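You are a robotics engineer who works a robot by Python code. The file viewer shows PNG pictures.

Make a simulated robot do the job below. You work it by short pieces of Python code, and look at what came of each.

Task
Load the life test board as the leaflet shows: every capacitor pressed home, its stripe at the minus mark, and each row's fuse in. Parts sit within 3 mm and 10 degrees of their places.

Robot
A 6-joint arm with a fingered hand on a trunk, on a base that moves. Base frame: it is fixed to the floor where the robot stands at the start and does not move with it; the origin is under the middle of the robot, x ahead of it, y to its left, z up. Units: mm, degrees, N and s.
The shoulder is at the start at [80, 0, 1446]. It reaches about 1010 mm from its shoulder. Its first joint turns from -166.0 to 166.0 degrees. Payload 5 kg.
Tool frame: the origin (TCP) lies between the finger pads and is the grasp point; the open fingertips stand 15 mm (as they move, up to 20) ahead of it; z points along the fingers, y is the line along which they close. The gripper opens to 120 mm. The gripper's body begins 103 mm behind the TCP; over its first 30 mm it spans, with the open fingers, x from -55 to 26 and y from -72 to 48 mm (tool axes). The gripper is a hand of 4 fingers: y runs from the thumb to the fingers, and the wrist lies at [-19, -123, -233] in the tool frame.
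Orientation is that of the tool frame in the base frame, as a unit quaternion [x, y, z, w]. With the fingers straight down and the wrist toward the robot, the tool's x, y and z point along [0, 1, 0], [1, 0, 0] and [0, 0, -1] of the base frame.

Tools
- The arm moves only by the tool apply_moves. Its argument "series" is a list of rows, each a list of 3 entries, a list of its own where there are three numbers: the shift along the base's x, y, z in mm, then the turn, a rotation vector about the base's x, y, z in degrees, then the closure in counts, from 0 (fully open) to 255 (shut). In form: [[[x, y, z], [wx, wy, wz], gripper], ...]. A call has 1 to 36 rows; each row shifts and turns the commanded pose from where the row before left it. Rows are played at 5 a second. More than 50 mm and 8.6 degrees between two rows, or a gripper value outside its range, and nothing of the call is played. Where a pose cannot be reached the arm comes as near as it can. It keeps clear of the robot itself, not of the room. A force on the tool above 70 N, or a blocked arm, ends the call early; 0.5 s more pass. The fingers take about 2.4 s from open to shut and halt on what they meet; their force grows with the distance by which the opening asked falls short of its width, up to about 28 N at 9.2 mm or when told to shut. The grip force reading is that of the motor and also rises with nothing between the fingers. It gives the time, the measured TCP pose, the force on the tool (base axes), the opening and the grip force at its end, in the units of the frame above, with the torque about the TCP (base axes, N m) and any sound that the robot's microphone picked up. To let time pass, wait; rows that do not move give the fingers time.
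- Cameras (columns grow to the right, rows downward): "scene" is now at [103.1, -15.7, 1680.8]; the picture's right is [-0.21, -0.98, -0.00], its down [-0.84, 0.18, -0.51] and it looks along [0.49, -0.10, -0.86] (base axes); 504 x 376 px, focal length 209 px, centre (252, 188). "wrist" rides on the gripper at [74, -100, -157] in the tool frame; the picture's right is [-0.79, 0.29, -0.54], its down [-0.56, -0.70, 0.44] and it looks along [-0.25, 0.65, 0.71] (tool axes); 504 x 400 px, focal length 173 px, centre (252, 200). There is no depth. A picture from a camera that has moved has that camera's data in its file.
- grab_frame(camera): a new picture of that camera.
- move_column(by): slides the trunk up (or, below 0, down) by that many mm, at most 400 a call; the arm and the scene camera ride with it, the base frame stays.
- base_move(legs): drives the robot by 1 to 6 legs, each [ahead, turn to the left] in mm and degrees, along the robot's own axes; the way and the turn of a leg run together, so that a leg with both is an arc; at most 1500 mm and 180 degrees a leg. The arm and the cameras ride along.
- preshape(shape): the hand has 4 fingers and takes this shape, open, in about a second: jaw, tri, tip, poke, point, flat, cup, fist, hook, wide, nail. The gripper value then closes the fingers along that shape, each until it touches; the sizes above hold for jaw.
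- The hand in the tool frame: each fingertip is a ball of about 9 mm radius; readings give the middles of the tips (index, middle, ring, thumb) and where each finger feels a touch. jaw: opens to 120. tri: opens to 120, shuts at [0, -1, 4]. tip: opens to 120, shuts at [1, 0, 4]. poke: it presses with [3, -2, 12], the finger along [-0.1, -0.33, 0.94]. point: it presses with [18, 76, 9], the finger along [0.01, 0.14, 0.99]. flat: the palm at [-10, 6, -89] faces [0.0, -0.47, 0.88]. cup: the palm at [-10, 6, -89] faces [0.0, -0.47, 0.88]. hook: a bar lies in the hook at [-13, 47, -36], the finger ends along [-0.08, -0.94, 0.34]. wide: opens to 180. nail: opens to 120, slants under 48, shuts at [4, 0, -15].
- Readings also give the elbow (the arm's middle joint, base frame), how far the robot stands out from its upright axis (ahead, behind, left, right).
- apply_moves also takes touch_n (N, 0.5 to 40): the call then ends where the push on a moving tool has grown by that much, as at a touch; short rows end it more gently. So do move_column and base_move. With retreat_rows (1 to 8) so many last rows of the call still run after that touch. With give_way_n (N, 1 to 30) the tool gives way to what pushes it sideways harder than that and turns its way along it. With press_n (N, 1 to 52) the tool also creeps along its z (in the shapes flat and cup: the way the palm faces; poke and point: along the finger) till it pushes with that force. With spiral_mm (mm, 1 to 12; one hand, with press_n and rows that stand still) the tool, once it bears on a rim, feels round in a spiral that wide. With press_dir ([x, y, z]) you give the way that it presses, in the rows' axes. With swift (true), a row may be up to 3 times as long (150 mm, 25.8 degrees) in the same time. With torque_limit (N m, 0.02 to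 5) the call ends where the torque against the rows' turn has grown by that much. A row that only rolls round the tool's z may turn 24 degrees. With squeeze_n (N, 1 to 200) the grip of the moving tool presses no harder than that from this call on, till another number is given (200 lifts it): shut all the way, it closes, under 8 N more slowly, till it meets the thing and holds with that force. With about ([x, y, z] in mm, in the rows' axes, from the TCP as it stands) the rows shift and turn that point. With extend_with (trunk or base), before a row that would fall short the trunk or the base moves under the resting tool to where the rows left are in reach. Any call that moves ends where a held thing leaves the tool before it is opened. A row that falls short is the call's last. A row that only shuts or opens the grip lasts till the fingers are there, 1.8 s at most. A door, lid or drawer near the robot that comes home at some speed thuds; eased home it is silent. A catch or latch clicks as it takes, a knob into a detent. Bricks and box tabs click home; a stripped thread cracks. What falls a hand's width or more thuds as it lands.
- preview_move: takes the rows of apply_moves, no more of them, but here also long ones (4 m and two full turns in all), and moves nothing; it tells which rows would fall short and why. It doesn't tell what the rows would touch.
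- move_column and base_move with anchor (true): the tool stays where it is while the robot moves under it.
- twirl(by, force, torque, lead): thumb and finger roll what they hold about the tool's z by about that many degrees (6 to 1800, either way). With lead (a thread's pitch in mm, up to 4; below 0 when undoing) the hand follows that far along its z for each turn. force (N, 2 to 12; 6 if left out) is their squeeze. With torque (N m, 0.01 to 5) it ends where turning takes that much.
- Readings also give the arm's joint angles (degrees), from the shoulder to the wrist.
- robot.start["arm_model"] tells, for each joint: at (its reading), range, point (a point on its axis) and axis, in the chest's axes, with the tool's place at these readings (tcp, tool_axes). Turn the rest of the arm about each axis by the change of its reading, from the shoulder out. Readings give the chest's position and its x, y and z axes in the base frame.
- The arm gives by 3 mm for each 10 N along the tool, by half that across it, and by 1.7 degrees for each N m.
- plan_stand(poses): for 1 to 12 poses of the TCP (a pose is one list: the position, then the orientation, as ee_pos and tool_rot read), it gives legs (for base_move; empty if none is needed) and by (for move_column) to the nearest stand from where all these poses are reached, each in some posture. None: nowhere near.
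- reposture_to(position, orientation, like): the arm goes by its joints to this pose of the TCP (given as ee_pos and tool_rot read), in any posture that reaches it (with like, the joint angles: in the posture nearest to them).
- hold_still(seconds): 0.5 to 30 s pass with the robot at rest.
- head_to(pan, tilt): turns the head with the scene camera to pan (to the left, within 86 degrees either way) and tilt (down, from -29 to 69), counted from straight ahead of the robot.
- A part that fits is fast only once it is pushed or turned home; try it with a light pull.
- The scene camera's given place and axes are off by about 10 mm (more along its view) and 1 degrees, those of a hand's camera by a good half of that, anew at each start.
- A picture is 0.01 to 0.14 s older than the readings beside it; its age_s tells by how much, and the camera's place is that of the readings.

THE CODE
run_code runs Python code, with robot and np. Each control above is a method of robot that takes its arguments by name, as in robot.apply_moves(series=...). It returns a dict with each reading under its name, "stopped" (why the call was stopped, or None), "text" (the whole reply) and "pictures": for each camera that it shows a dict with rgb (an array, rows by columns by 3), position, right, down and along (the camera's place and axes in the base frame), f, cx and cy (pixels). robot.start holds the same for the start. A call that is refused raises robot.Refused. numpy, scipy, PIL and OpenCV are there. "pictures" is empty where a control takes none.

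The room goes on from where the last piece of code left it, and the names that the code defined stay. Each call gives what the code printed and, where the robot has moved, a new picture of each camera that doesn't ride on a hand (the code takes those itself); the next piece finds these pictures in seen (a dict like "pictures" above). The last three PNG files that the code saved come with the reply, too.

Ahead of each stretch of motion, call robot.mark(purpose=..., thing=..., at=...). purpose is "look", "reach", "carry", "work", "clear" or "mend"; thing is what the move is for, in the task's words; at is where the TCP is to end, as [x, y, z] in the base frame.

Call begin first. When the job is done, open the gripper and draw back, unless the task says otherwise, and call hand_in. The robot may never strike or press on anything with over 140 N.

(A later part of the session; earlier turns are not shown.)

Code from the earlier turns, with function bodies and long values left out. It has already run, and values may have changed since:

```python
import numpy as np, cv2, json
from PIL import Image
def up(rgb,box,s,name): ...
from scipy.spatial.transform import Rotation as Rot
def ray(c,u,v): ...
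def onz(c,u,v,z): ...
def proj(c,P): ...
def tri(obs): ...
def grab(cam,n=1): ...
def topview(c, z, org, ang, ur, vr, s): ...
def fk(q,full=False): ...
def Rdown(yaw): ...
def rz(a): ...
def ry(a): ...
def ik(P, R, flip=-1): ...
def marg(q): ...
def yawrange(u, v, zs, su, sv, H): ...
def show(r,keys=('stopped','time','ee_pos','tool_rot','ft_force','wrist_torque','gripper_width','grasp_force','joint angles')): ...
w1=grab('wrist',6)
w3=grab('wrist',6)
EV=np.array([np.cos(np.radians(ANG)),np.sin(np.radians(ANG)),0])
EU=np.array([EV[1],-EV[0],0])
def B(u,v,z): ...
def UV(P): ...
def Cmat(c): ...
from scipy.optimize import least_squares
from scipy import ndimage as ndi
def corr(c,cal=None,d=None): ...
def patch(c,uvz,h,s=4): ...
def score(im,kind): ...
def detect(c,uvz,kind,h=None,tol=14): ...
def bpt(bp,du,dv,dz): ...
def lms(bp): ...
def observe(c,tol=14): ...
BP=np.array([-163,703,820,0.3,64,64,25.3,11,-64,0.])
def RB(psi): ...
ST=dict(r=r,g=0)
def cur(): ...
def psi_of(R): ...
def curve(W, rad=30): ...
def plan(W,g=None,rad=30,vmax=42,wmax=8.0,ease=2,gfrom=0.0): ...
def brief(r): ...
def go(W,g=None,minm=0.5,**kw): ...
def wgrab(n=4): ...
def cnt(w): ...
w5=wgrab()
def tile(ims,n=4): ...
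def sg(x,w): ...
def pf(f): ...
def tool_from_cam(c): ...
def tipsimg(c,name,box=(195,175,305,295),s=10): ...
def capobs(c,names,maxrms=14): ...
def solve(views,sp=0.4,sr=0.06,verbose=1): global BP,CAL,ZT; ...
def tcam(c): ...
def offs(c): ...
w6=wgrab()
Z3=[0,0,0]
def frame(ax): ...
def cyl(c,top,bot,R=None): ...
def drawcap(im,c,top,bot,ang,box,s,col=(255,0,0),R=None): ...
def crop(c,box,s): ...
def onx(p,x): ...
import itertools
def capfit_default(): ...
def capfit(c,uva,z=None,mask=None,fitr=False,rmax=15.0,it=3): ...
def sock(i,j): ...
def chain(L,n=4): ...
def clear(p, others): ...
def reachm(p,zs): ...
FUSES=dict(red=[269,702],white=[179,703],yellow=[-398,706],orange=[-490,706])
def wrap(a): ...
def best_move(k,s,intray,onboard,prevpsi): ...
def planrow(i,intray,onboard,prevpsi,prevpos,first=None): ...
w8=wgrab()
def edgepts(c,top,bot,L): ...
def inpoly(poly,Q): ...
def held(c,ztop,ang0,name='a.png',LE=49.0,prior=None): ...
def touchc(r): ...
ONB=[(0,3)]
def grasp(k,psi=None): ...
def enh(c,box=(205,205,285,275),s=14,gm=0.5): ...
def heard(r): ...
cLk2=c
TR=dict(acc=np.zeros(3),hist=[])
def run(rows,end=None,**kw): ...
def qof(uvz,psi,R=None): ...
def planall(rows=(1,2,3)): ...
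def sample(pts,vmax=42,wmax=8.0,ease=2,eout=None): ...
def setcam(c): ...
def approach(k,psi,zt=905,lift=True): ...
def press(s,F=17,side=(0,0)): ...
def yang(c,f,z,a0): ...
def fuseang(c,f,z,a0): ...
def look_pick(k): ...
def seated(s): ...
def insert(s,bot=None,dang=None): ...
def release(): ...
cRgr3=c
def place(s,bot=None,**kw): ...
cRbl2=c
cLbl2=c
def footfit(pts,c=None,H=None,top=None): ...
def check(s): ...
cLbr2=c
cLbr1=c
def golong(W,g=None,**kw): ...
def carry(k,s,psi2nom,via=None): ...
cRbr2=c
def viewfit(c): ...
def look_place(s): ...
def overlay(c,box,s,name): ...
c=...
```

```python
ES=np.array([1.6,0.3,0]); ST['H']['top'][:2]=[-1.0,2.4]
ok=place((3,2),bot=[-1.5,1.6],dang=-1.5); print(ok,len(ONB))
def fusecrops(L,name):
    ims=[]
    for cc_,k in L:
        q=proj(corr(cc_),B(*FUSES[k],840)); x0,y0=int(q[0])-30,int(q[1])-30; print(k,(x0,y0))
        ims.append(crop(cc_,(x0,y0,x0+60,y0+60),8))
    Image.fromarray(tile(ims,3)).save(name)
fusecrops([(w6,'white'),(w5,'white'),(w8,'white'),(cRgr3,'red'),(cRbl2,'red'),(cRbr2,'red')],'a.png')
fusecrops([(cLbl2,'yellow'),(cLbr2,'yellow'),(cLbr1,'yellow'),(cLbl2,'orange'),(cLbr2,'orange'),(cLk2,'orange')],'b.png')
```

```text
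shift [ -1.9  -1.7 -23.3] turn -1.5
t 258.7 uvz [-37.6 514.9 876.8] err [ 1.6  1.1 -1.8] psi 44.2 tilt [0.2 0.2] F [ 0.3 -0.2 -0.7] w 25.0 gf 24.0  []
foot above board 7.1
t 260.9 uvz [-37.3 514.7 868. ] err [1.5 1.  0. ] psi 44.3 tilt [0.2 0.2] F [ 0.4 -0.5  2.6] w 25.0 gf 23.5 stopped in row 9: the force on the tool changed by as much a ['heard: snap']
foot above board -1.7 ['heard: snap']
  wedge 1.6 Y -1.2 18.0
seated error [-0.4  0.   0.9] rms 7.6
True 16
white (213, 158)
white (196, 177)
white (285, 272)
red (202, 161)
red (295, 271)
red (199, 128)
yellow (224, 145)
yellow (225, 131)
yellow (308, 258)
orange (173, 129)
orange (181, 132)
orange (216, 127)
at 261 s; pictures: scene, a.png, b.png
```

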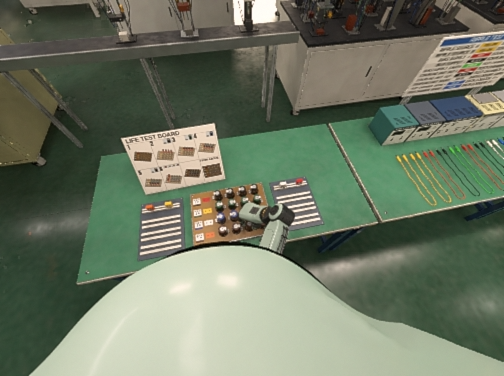

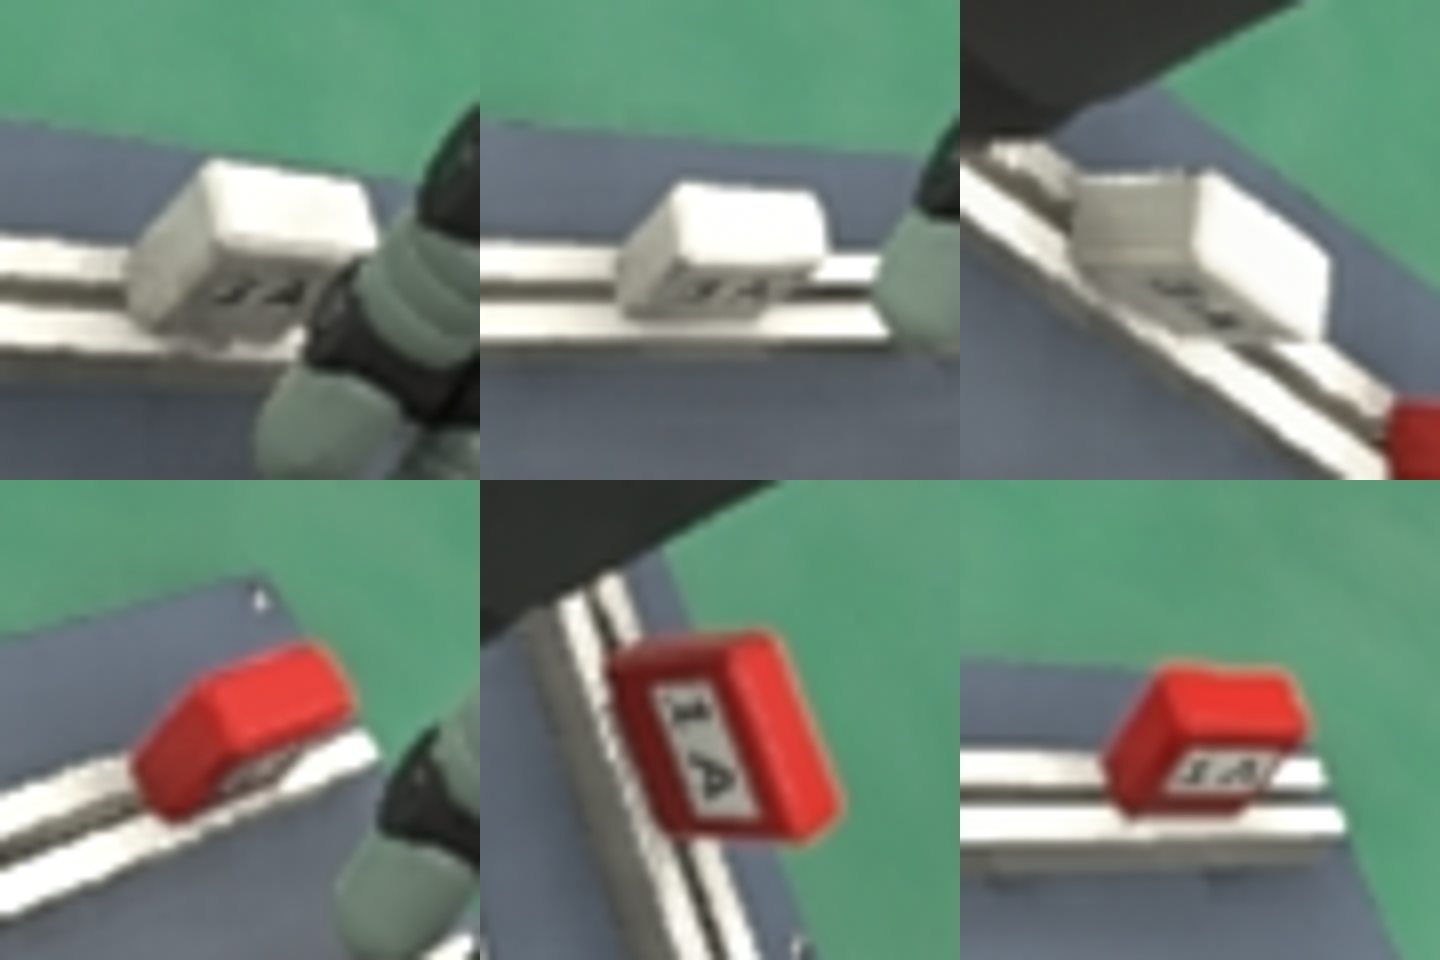

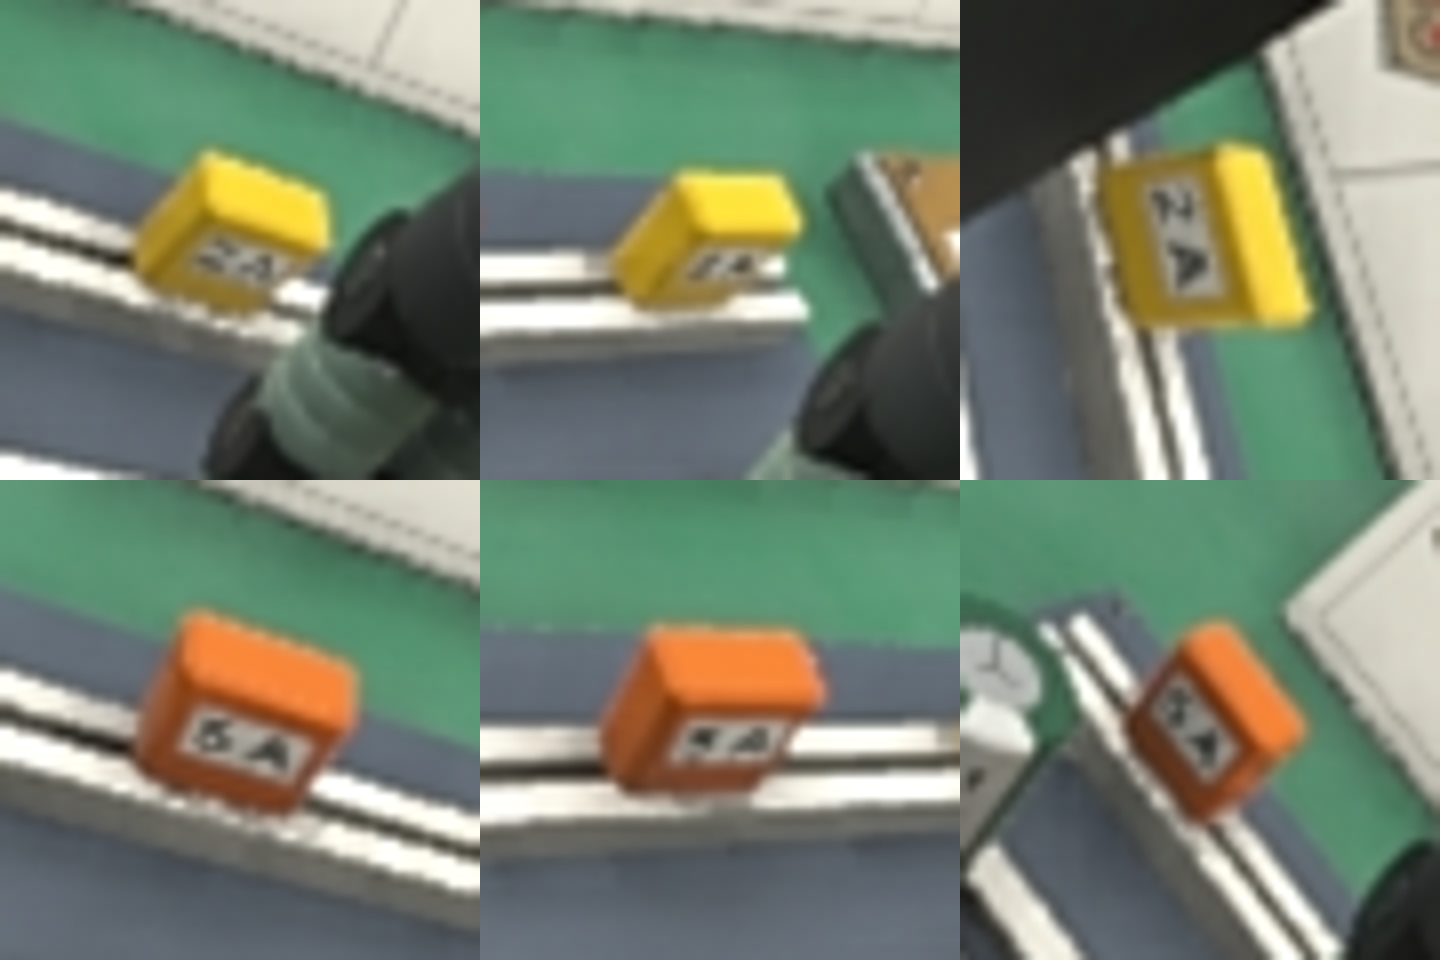

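```python
from scipy.spatial import ConvexHull
FD=np.array([30,14,30,2.5]); FZ=835.
_n=np.array([[np.cos(a)*np.cos(b),np.sin(a)*np.cos(b),np.sin(b)] for a in np.radians(np.arange(0,91,18)) for b in np.radians(np.arange(0,91,18))])
_S=np.array(list(itertools.product((-1,1),repeat=3)))
def boxpts(fd): return (_S[:,None,:]*((fd[:3]/2-fd[3])[None,None,:]+fd[3]*_n[None])).reshape(-1,3)
def fR(yaw,tu=0,tv=0): return np.array([EU,EV,[0,0,1]]).T@Rot.from_rotvec([tu,tv,0],degrees=True).as_matrix()@rz(yaw)
def hull(cc,C,Rm,fd):
    Q=proj(cc,C+boxpts(fd)@Rm.T); h=ConvexHull(Q); return Q[h.vertices],h.equations
def hull_edges(c,V,w,excl=()):
    Vc=np.vstack([V,V[:1]]); s=np.concatenate([[0],np.cumsum(np.linalg.norm(np.diff(Vc,axis=0),axis=1))]); t=np.arange(0,s[-1],1.2)
    at=lambda t: np.stack([np.interp(t%s[-1],s,Vc[:,k]) for k in(0,1)],1); Q=at(t); T=at(t+.6)-at(t-.6); T/=np.linalg.norm(T,axis=1)[:,None]; N=np.stack([T[:,1],-T[:,0]],1)
    img=c['rgb'].astype(float); tt=np.arange(-w,w+.01,.1); E=[];W=[]
    def sm(P): return np.stack([ndi.map_coordinates(img[...,k],[P[:,1]-.5,P[:,0]-.5],order=1) for k in range(3)],1)
    for q,n in zip(Q,N):
        if any(inpoly(p,[q])[0] for p in excl): continue
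        g=np.linalg.norm(sm(q+(tt[:,None]+.6)*n)-sm(q+(tt[:,None]-.6)*n),axis=1); i=g.argmax()
        if 0<i<len(tt)-1 and g[i]>12: gg=np.maximum(g-.7*g[i],0); E.append(q+n*(gg@tt)/gg.sum()); W.append(min(1,g[i]/50))
    return np.array(E),np.array(W)
def sdist(eq,E): return (E@eq[:,:2].T+eq[:,2]).max(1)
FV=dict(white=[w5,w8,w3,w6],red=[cRgr3,cRbl2,cRbr2,w3],yellow=[cLbl2,cLbr2,cLbr1,w1],orange=[cLbl2,cLbr2,cLk2,w1])
FP=dict(white=[179,703,0],red=[269,702,0],yellow=[-400,708,0],orange=[-490,709,0]); KS=list(FP)
HANDP=np.array([(245,216),(252,203),(268,178),(300,150),(504,100),(504,400),(285,295),(232,275),(238,252),(268,250),(270,228),(255,230)],float)
for w in (4,2.5,1.8,1.5):
    OB=[]
    for k in KS:
        for cc_ in FV[k]:
            V,eq=hull(corr(cc_),B(*FP[k][:2],FZ),fR(FP[k][2]),FD); E,Wt=hull_edges(cc_,V,w,[HANDP] if cc_ not in [] and (cc_ is w6) else []); OB.append((k,corr(cc_),E,Wt,cc_))
    def res(x):
        out=[]
        for j,(k,cc,E,Wt,_) in enumerate(OB):
            p=x[5+3*KS.index(k):][:3]; d=x[17+3*j:20+3*j]; out.append(sdist(hull(cc,B(p[0],p[1],x[4])+d,fR(p[2]),x[:4])[1],E)*Wt/.4/3)
        return np.concatenate(out+[x[17:]/0.8,[(x[3]-2.5)/1]])
    s=least_squares(res,np.concatenate([FD,[FZ]]+[FP[k] for k in KS]+[np.zeros(3*len(OB))]),loss='cauchy',f_scale=1,max_nfev=25); FD=s.x[:4];FZ=s.x[4]
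    for i,k in enumerate(KS): FP[k]=s.x[5+3*i:8+3*i]
    print(FD.round(1),FZ.round(1),{k:FP[k].round(1).tolist() for k in KS})
ims=[]
for j,(k,cc,E,Wt,cc_) in enumerate(OB):
    C=B(*FP[k][:2],FZ)+s.x[17+3*j:20+3*j]; q=proj(cc,C); box=(int(q[0])-25,int(q[1])-25,int(q[0])+25,int(q[1])+25); im=crop(cc_,box,7); V,_=hull(cc,C,fR(FP[k][2]),FD)
    cv2.polylines(im,[np.round((V-box[:2])*7*8).astype(np.int32)],True,(0,0,255),1,cv2.LINE_AA,3); ims.append(im)
Image.fromarray(tile(ims,4)).save('a.png')
```

```text
[30.8 16.  35.2  2.2] 836.6 {'white': [179.2, 700.7, 0.4], 'red': [270.3, 700.3, 0.3], 'yellow': [-399.9, 706.9, -2.2], 'orange': [-490.0, 708.8, 0.5]}
[31.1 17.5 35.5  3.2] 837.1 {'white': [179.1, 700.0, -1.7], 'red': [271.0, 700.9, 1.2], 'yellow': [-399.8, 706.8, -1.5], 'orange': [-489.9, 708.9, 0.3]}
[31.3 17.8 35.8  3.8] 837.1 {'white': [179.3, 700.0, -2.9], 'red': [270.6, 700.6, 2.2], 'yellow': [-399.7, 706.9, -1.7], 'orange': [-489.9, 709.2, 0.5]}
[31.3 17.8 35.6  3.9] 837.2 {'white': [179.4, 699.9, -3.8], 'red': [270.4, 700.5, 2.9], 'yellow': [-399.7, 707.0, -2.1], 'orange': [-489.9, 709.4, 0.0]}
at 261 s; pictures: a.png
```

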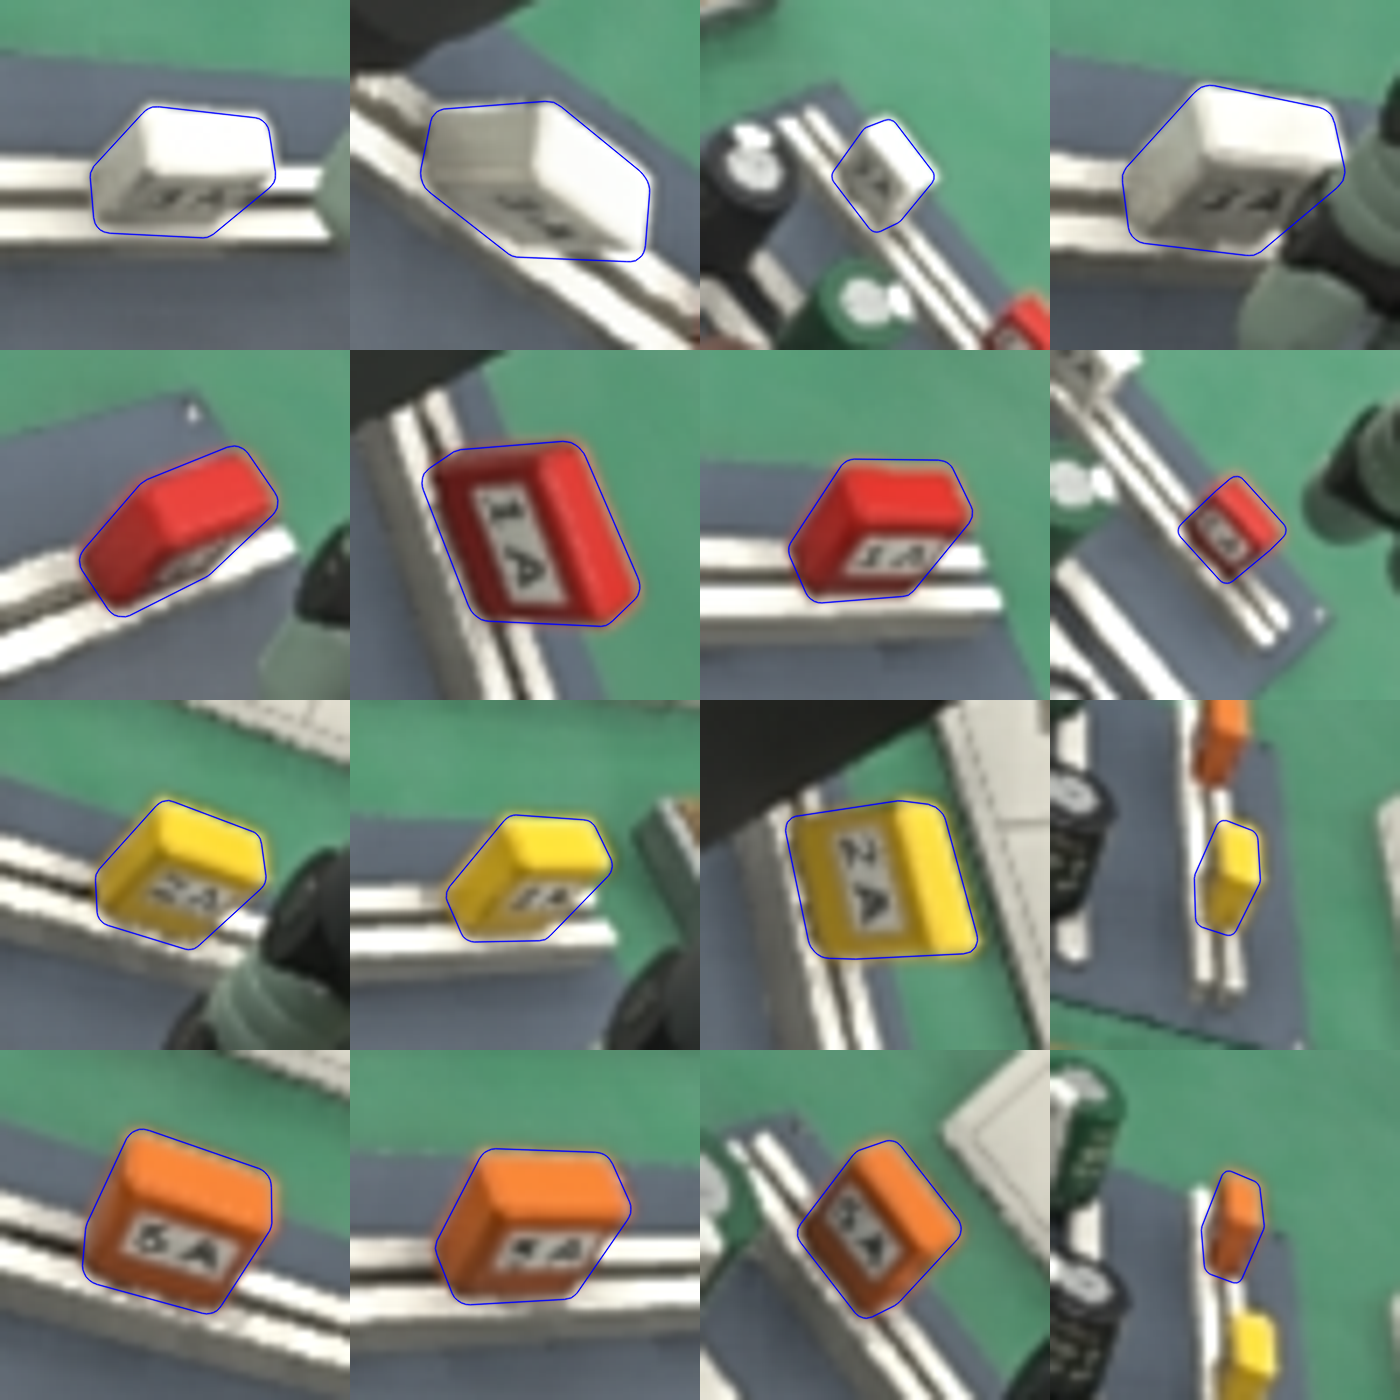

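```python
FROW=dict(red=0,yellow=1,white=2,orange=3)
def fplace(k): return bpt(BP,BP[8],-FROW[k]*BP[5]+BP[9],0)
A=np.array(ST['r']['chest axes']).T; ch=np.array(ST['r']['chest position'])
for back in (0,50,70,90):
    for dh in (0,-50,-80,-110):
        c0_=ch-A[:,0]*back+[0,0,dh]; o=[]
        for k in FROW:
            for p,z in ((FP[k],846),(fplace(k),850),(fplace(k),920)):
                q=ik(A.T@(B(p[0],p[1],z)-c0_),A.T@RB(0)); o.append('  --  ' if q is None else '%3d/%3d'%(q[1],q[3]))
        print(back,dh,' | '.join(' '.join(o[3*i:3*i+3]) for i in range(4)))
```

```text
0 0   --     8/ 77   7/ 90 |  18/ 61   0/ 88  -1/100 |  25/ 51  -9/ 96  -9/108 |  29/ 44 -17/103 -18/115
0 -50  35/ 43   7/ 87   7/ 98 |  17/ 72  -1/ 97   0/107 |  22/ 64  -9/105  -9/116 |  26/ 58 -18/112 -17/123
0 -80  33/ 51   7/ 92   8/102 |  16/ 78  -1/102   0/112 |  22/ 70  -9/110  -7/120 |  25/ 64 -18/117 -16/128
0 -110  32/ 58   7/ 96   9/105 |  16/ 83   0/106   1/115 |  22/ 75  -9/115  -6/124 |  25/ 70 -17/122 -15/132
50 0   --    15/ 66  14/ 80 |  27/ 47   6/ 79   5/ 92 |  35/ 33  -2/ 89  -3/102 |   --   -10/ 98 -11/110
50 -50   --    14/ 77  14/ 88 |  24/ 61   5/ 89   6/100 |  30/ 51  -3/ 98  -2/109 |  35/ 43 -11/106 -10/118
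50 -80  43/ 33  14/ 82  15/ 92 |  23/ 67   5/ 94   7/104 |  29/ 58  -2/103  -1/113 |  33/ 51 -11/111  -9/122
50 -110  40/ 43  14/ 87  16/ 96 |  23/ 72   5/ 98   8/107 |  28/ 64  -2/108   0/117 |  32/ 58 -10/116  -8/126
70 0   --    19/ 61  17/ 76 |  31/ 40   9/ 75   8/ 88 |  44/ 15   0/ 86   0/ 99 |   --    -8/ 95  -8/107
70 -50   --    17/ 72  17/ 84 |  27/ 55   8/ 85   8/ 96 |  34/ 44   0/ 95   0/106 |  39/ 34  -8/104  -7/115
70 -80  51/ 16  17/ 78  18/ 88 |  26/ 62   8/ 90   9/100 |  32/ 52   0/100   1/110 |  36/ 45  -8/109  -6/119
70 -110  44/ 35  17/ 83  19/ 92 |  26/ 68   8/ 95  10/104 |  31/ 59   0/105   2/114 |  35/ 52  -8/114  -5/123
90 0   --    22/ 56  20/ 71 |  37/ 29  12/ 71  11/ 85 |   --     3/ 83   2/ 96 |   --    -5/ 92  -6/105
90 -50   --    20/ 67  20/ 80 |  31/ 49  11/ 81  11/ 92 |  38/ 36   2/ 92   3/103 |  48/ 17  -6/101  -5/112
90 -80   --    20/ 73  21/ 84 |  30/ 56  11/ 86  12/ 96 |  36/ 46   2/ 97   4/107 |  41/ 36  -5/106  -4/116
90 -110  52/ 20  20/ 78  21/ 88 |  29/ 63  11/ 91  13/100 |  35/ 53   2/102   5/111 |  39/ 45  -5/111  -2/120
at 261 s; pictures: none, as the robot has not moved
```

```python
r=release()
ST['thing']='red fuse'; ST['cmd']=(TR['acc']+B(*ES),cur()[1]); p=UV(ST['cmd'][0]); p0=psi_of(cur()[1])
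robot.mark(purpose='reach',thing='red fuse',at=B(270.4,700.5,848).round().tolist())
GF=cnt(24)
r=golong([[p[0],p[1],925,p0],[270,750,982,0]],GF,rad=22,gfrom=0.35)
cA=wgrab(6)
r=robot.base_move(legs=[[-50,0]]); ST['r']=r; brief(r); print(r['robot x, y, heading'])
cB=wgrab(6)
assert not r['stopped'] and abs(UV(cur()[0])[1]-700)<15
r=robot.move_column(by=-90); ST['r']=r; brief(r)
TR['acc']=np.array(r['ee_pos'])-B(*ES); TR['e']=ES.copy(); ST['cmd']=None
c=wgrab(8); up(c['rgb'],(0,0,504,400),3,'w.png'); print(r['fingertips'])
```

```text
t 262.4 uvz [-39.1 514.2 868.7] err [-0.3  0.5  0.7] psi 44.1 tilt [0.3 0.2] F [-0.2 -0.3  0.5] w 37.8 gf 0.1  []
rows 14 margin 24.7 min q2 -5.7
t 265.8 uvz [270.7 749.2 980. ] err [ 2.3 -0.5 -2. ] psi 0.2 tilt [-0.3 -0.1] F [0.1 0.  0.2] w 21.2 gf 0.1  []
t 267.3 uvz [270.4 702.1 980.2] psi 0.2 tilt [-0.3  0. ] F [ 0.3 -0.   0.1] w 21.2 gf 0.1 stop None []
[71.9, 109.6, -17.9]
t 268.9 uvz [269.9 701.3 890.1] psi 0.2 tilt [-0.2  0.1] F [-0.  -0.3 -0.3] w 21.2 gf 0.1 stop None []
[[11.1, 21.9, 5.2], [-11.6, 21.5, 4.3], [-33.2, -8.4, -66.0], [-0.4, -22.0, 3.1]]
at 269 s; pictures: scene, w.png
```

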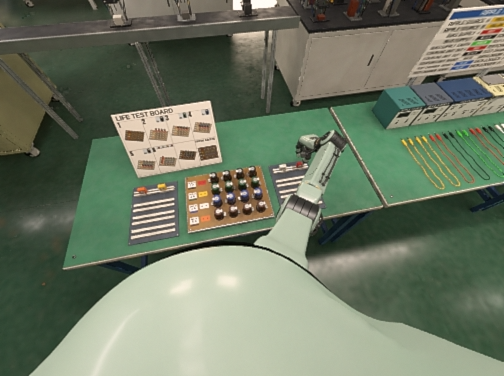

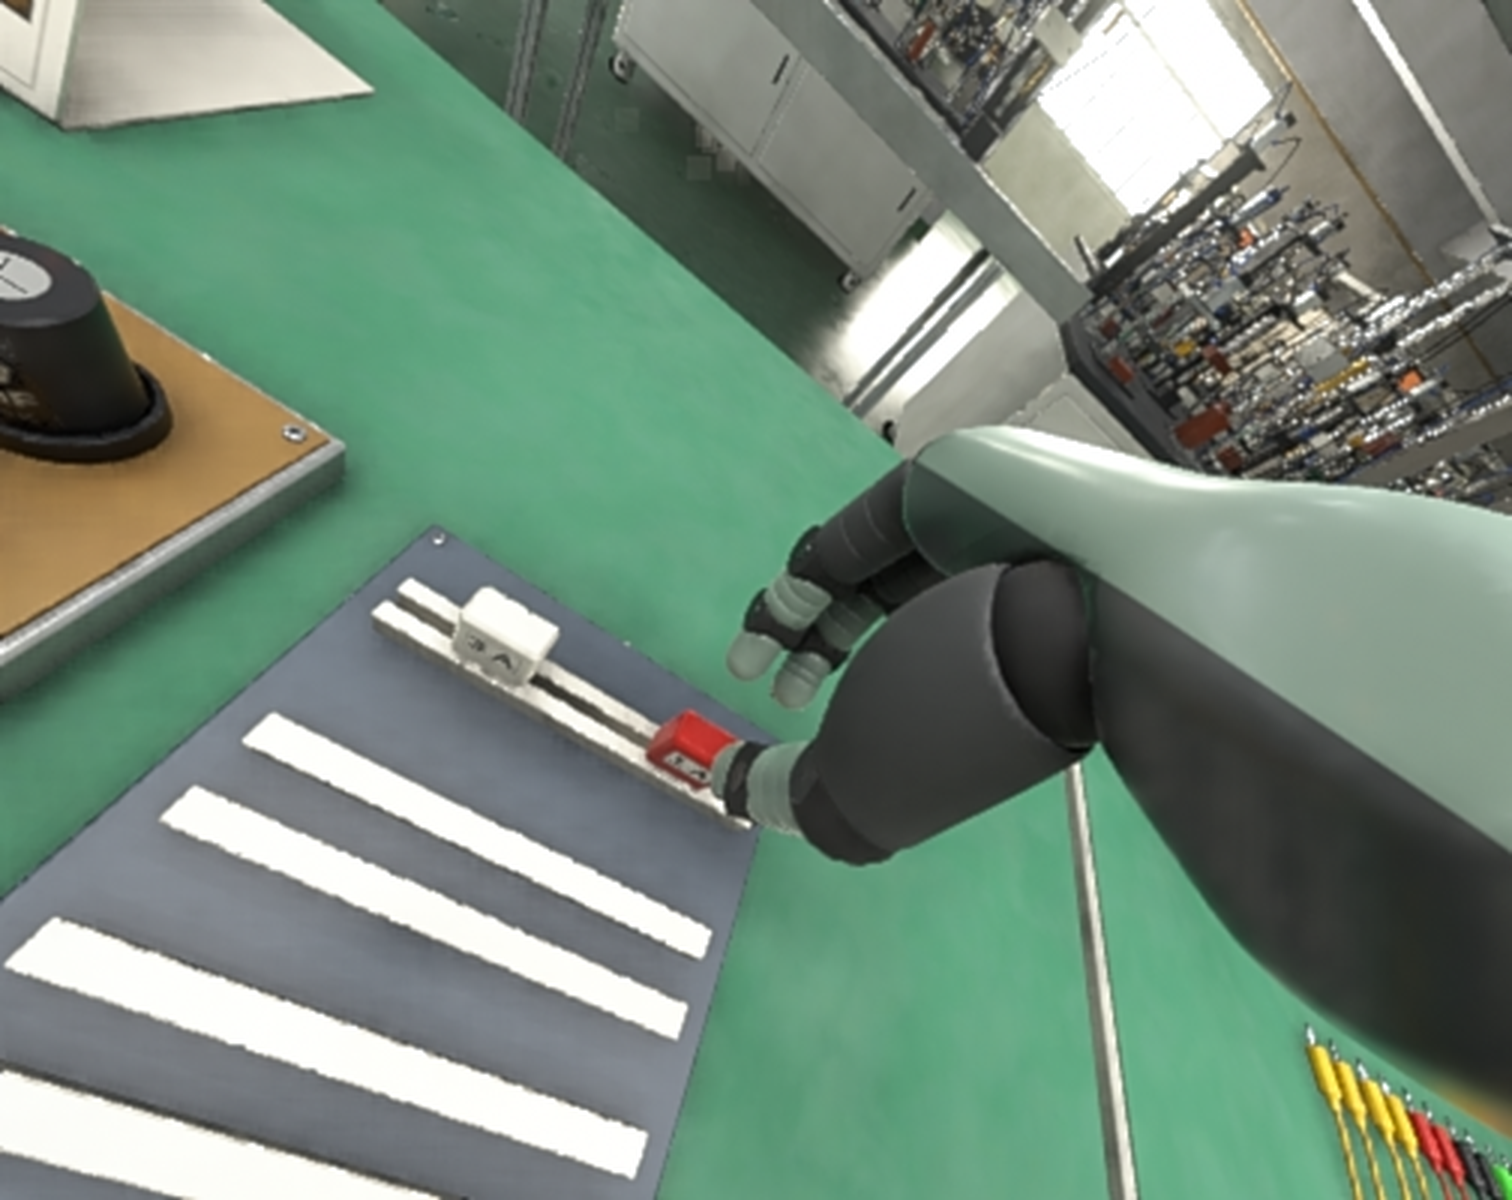

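```python
FD=np.array([31.2,17.4,35.4,3.6]); FZ=837.2; FH=34.
def thumbpoly(dy=0.): return np.array([(395,830),(430,750),(490,700),(600,705),(750,710),(820,560),(1100,240),(1100,1200),(400,1200)])/10+[195,175+dy]
def fusefit(c,x0,zc,free=3,excl=None,name='p.png',ws=(3,2,1.5)):
    cc=corr(c); x=np.array(list(x0)+[0,0])[:5].astype(float); excl=[thumbpoly()] if excl is None else excl; xi=x.copy()
    def pose(x):
        Rm=fR(x[2],x[3],x[4]); return B(x[0],x[1],zc),Rm
    for w in ws:
        V,eq=hull(cc,*pose(x),FD); E,Wt=hull_edges(c,V,w,excl)
        def res(p):
            xx=x.copy(); xx[:free]=p; return np.concatenate([sdist(hull(cc,*pose(xx),FD)[1],E)*Wt/.5,[(xx[2]-xi[2])/3],xx[3:]/3])
        s=least_squares(res,x[:free],loss='cauchy',f_scale=1); x[:free]=s.x
    C,Rm=pose(x); q=proj(cc,C); box=(int(q[0])-35,int(q[1])-35,int(q[0])+35,int(q[1])+35); im=crop(c,box,11); im0=im.copy(); V,_=hull(cc,C,Rm,FD)
    cv2.polylines(im,[np.round((V-box[:2])*11*8).astype(np.int32)],True,(0,0,255),1,cv2.LINE_AA,3)
    for e,w in zip(E,Wt): cv2.circle(im,tuple(int(a) for a in (e-box[:2])*11),1+int(2*w),(0,255,255),-1)
    cs=_S*np.array([14.3,7.3,16.3]); 
    for i in range(8):
        for j in range(i):
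            if np.abs(_S[i]-_S[j]).sum()==2 and (_S[i,2]+_S[j,2]==2): cv2.polylines(im,[np.round((proj(cc,C+cs[[i,j]]@Rm.T)-box[:2])*88).astype(np.int32)],False,(0,0,0),1,cv2.LINE_AA,3)
    Image.fromarray(np.hstack([im,im0])).save(name); P,R=tcam(c)
    print('fuse',x.round(1),'sd',np.sqrt(np.diag(np.linalg.inv(s.jac.T@s.jac))).round(1),'n',len(E),'in tool',(R.T@(C-P)).round(1),'tool',UV(P).round(1),round(psi_of(R),1))
    return x
x=fusefit(c,[*FP['red'][:2],-0.7],FZ,name='a.png')
def fdown(c,x):
    setcam(c); p=UV(ST['cmd'][0]); psi=-0.7; T=np.array([x[0],x[1],FZ+FH/2-5.7])-UV(RB(psi)@[-0.3,0,0])
    r=go([[T[0],T[1],min(p[2]-3,T[2]+20),psi],[*T,psi]],vmax=5,rad=4,ease=0,touch_n=4); return r
r=fdown(c,x); c2=wgrab(8); x2=fusefit(c2,x[:3],FZ,excl=[thumbpoly(),np.array([(240,205),(280,205),(280,232),(258,231),(250,226),(240,226)],float)])
```

```text
fuse [269.3 698.8   0.1   0.    0. ] sd [0.2 0.2 1.5] n 51 in tool [ 0.5 -0.5 52.4] tool [269.9 699.4 889.6] 0.1
t 271.1 uvz [270.3 700.7 848. ] err [ 2.9  0.3 -1. ] psi -0.4 tilt [-0.1 -0.1] F [ 0.  -0.1  0.2] w 21.2 gf 0.1  []
fuse [268.9 700.   -7.    0.    0. ] sd [0.2 0.2 1.2] n 46 in tool [ 0.4 -0.5 10.1] tool [269.3 700.4 847.3] -0.3
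at 271 s; pictures: scene, a.png, p.png
```

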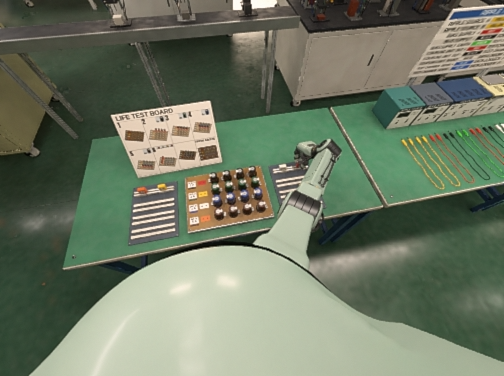

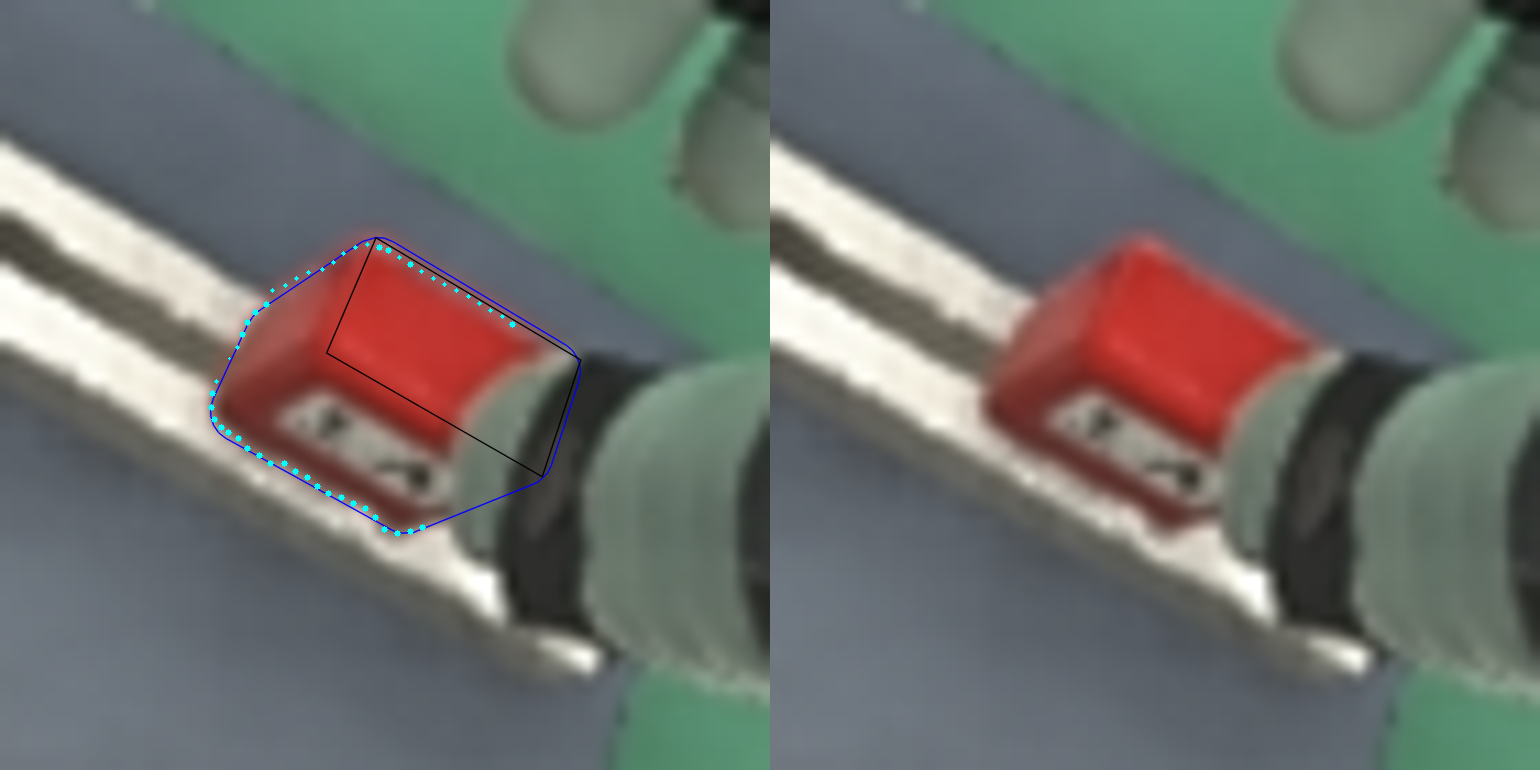

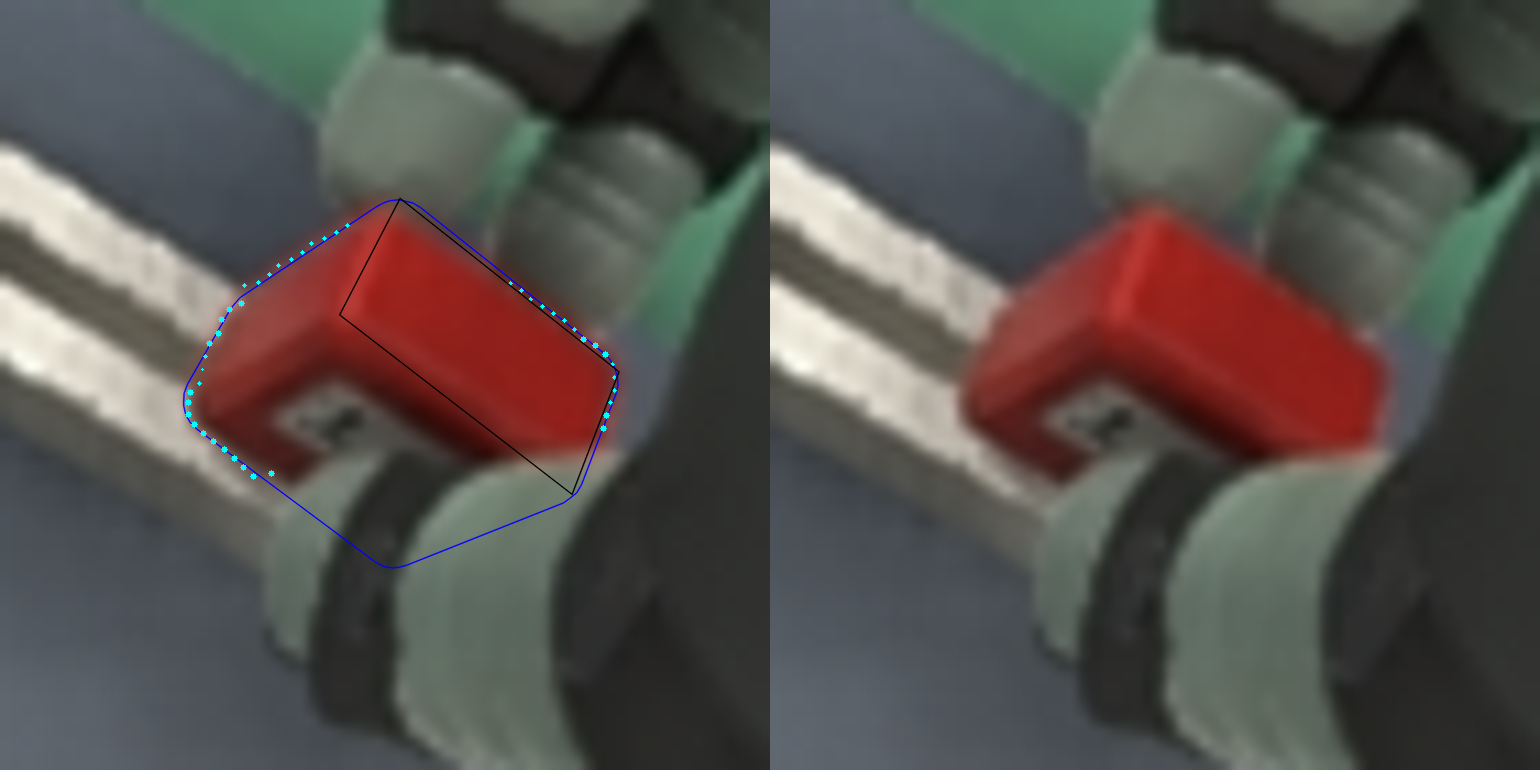

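```python
cF1,cF2=c,c2; ZC=10.1
r=run([[Z3,Z3,255]],ST['cmd'],squeeze_n=22); print(r['touch'],r['fingertips'])
cF3=wgrab(6); Image.fromarray(np.hstack([crop(cF2,(213,205,283,275),11),crop(cF3,(213,205,283,275),11)])).save('p.png')
def fcarry(k,zc,hov=16):
    q=fplace(k); p=UV(ST['cmd'][0]); psi=psi_of(ST['cmd'][1]); zb=zc+FH/2; T=np.array([q[0],q[1],BP[2]+hov+zb]); zt=BP[2]+(50+22 if FP[k][0]>0 else 34+24)+zb
    robot.mark(purpose='carry',thing=k+' fuse',at=B(T[0],T[1],BP[2]+zb).round().tolist())
    r=golong([[p[0],p[1],zt,psi],[T[0],T[1],zt,BP[3]],[*T,BP[3]]],rad=18); c=wgrab(10); n=observe(c,4); viewfit(c); print('lm',n,c.get('nfit'),c['d'].round(2),r['touch'],r['fingertips']); ST['c']=c; return c
assert all(r['touch'][i] for i in (0,1,3)) and r['gripper_width']>4
c=fcarry('red',ZC,hov=20); up(c['rgb'],(130,120,370,330),6,'a.png')
```

```text
t 272.4 uvz [270.2 700.6 848.1] err [ 2.9  0.2 -0.9] psi -0.5 tilt [0. 0.] F [0.6 0.3 0.4] w 9.1 gf 21.9  []
[[11.6, 5.4, 4.8], [-11.7, 7.5, 4.4], None, [0.0, -8.8, 3.3]] [[12.4, 11.3, 5.4], [-11.3, 14.2, 4.2], [-33.0, -7.5, -72.6], [-0.1, -16.0, 2.7]]
rows 18 margin 40.8 min q2 14.0
t 276.4 uvz [-221.2  707.   870.5] err [ 0.7  1.5 -1.2] psi -0.7 tilt [0.1 0.1] F [ 0.5 -0.6 -0.7] w 9.1 gf 22.1  []
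lm 1 None [0. 0. 0. 0. 0. 0.] [[11.8, 7.1, 5.4], [-12.5, 7.7, 3.7], None, [0.2, -8.8, 3.1]] [[11.6, 13.9, 4.8], [-11.3, 14.2, 4.2], [-32.9, -5.1, -77.0], [-0.1, -16.0, 2.7]]
at 276 s; pictures: scene, p.png, a.png
```

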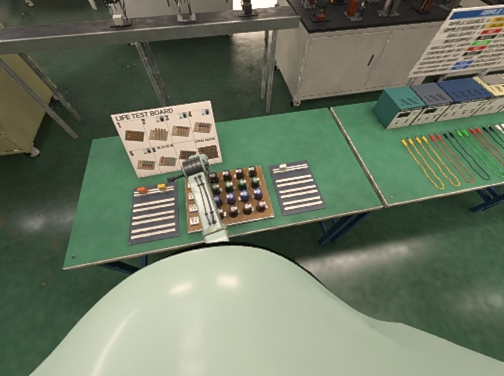

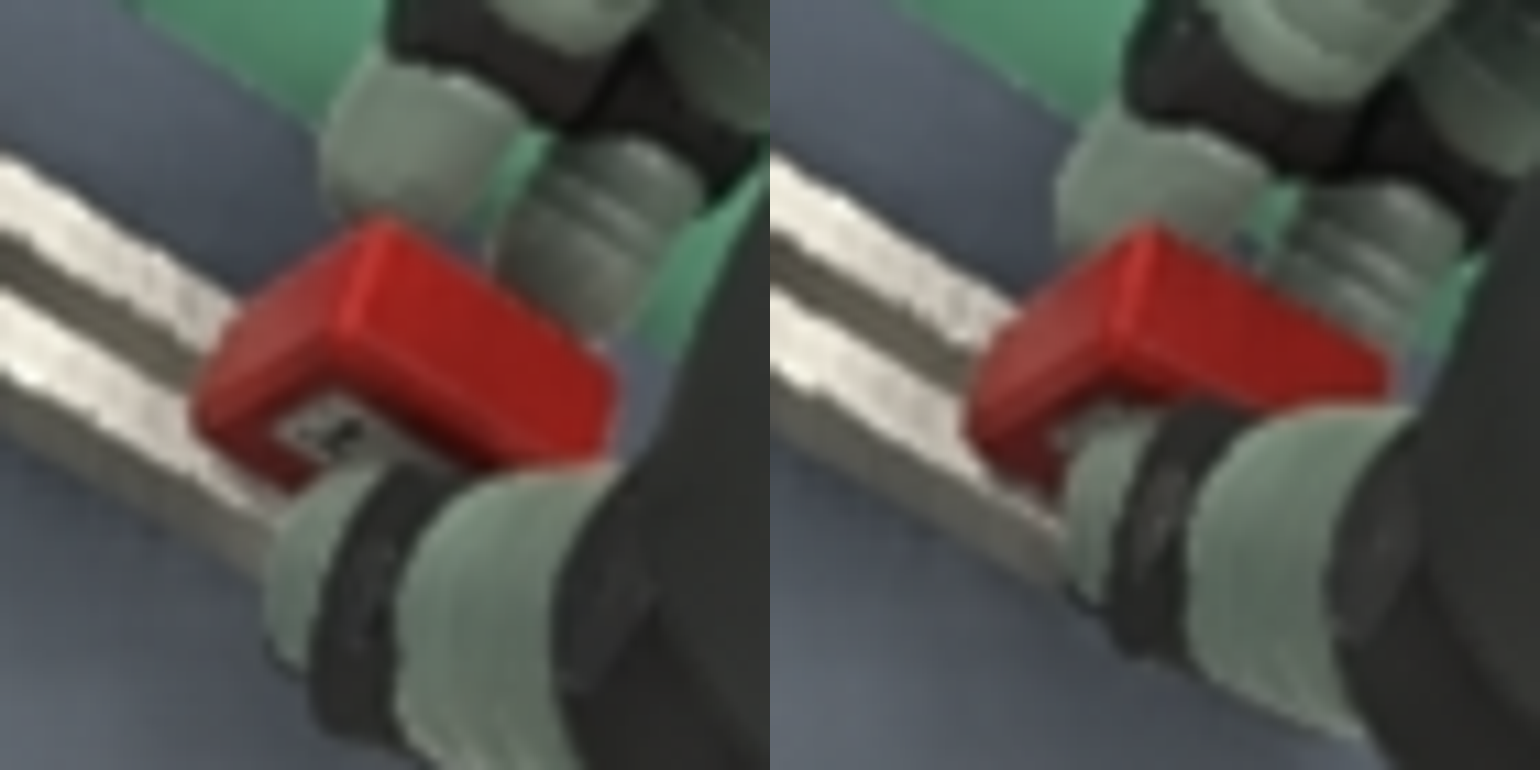

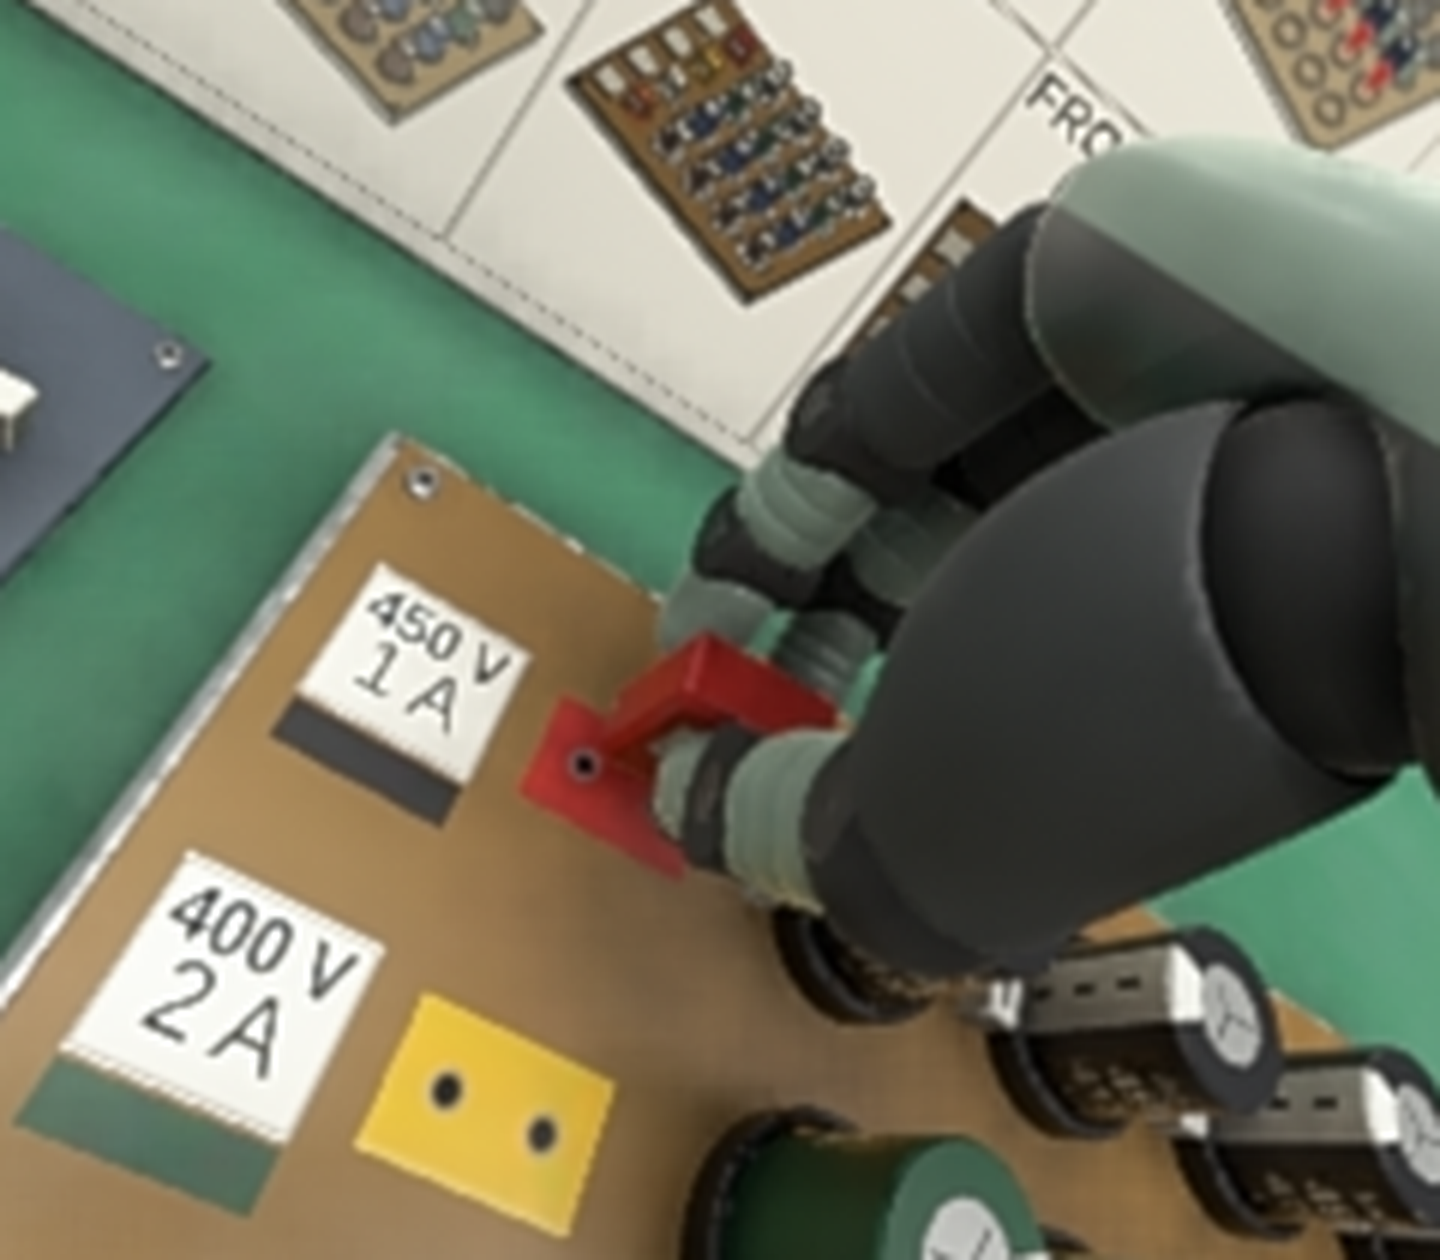

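```python
def stretch(c,box,s):
    a=c['rgb'][box[1]:box[3],box[0]:box[2]].astype(float); a=255*np.clip(a/190,0,1)**0.7
    return cv2.resize(a,None,fx=s,fy=s,interpolation=cv2.INTER_CUBIC).clip(0,255).astype(np.uint8)
def wire(im,c,C,Rm,box,s,col=(0,255,255),dims=(30,16,34),pins=True):
    cc=corr(c); cs=_S*(np.array(dims)/2-0.6)
    def ln(P,col): cv2.polylines(im,[np.round((proj(cc,P)-box[:2])*s*8).astype(np.int32)],False,col,1,cv2.LINE_AA,3)
    o=Rm.T@(cc['position']-C)
    for i in range(8):
        for j in range(i):
            if np.abs(_S[i]-_S[j]).sum()==2:
                m=(_S[i]+_S[j])/2
                if (m*o>0).any(): ln(C+cs[[i,j]]@Rm.T,col)
def holes(im,c,box,s):
    cc=corr(c)
    for k in FROW:
        for d in (-10,10):
            h=bpt(BP,BP[8]+d,-FROW[k]*BP[5],0.3); a=np.linspace(0,6.3,30); cv2.polylines(im,[np.round((proj(cc,np.array([B(h[0]+2*np.cos(t),h[1]+2*np.sin(t),h[2]) for t in a]))-box[:2])*s*8).astype(np.int32)],False,(255,255,255),1,cv2.LINE_AA,3)
box=(215,215,275,270);s=14
def intool(c,t,yaw=0,tx=0,ty=0):
    P,R=tcam(c); return P+R@np.array(t), R@Rot.from_rotvec([tx,ty,0],degrees=True).as_matrix()@np.diag([-1,1,-1.])@rz(yaw)
i1=stretch(cF2,box,s); i1b=i1.copy(); wire(i1,cF2,*intool(cF2,[0.4,-0.5,10.1]),box,s)
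i2=stretch(c,box,s); i2b=i2.copy(); wire(i2,c,*intool(c,[0.4,-0.7,10.1]),box,s); holes(i2,c,box,s)
Image.fromarray(np.vstack([np.hstack([i1,i1b]),np.hstack([i2,i2b])])).save('a.png')
box2=(150,215,270,335); im=crop(c,box2,8); holes(im,c,box2,8); Image.fromarray(im).save('b.png'); print(UV(tcam(c)[0]),fplace('red'))
```

```text
[-219.75915549  706.54074057  870.22906586] [-220.32179107  703.92428032  824.06232747]
at 276 s; pictures: a.png, b.png
```

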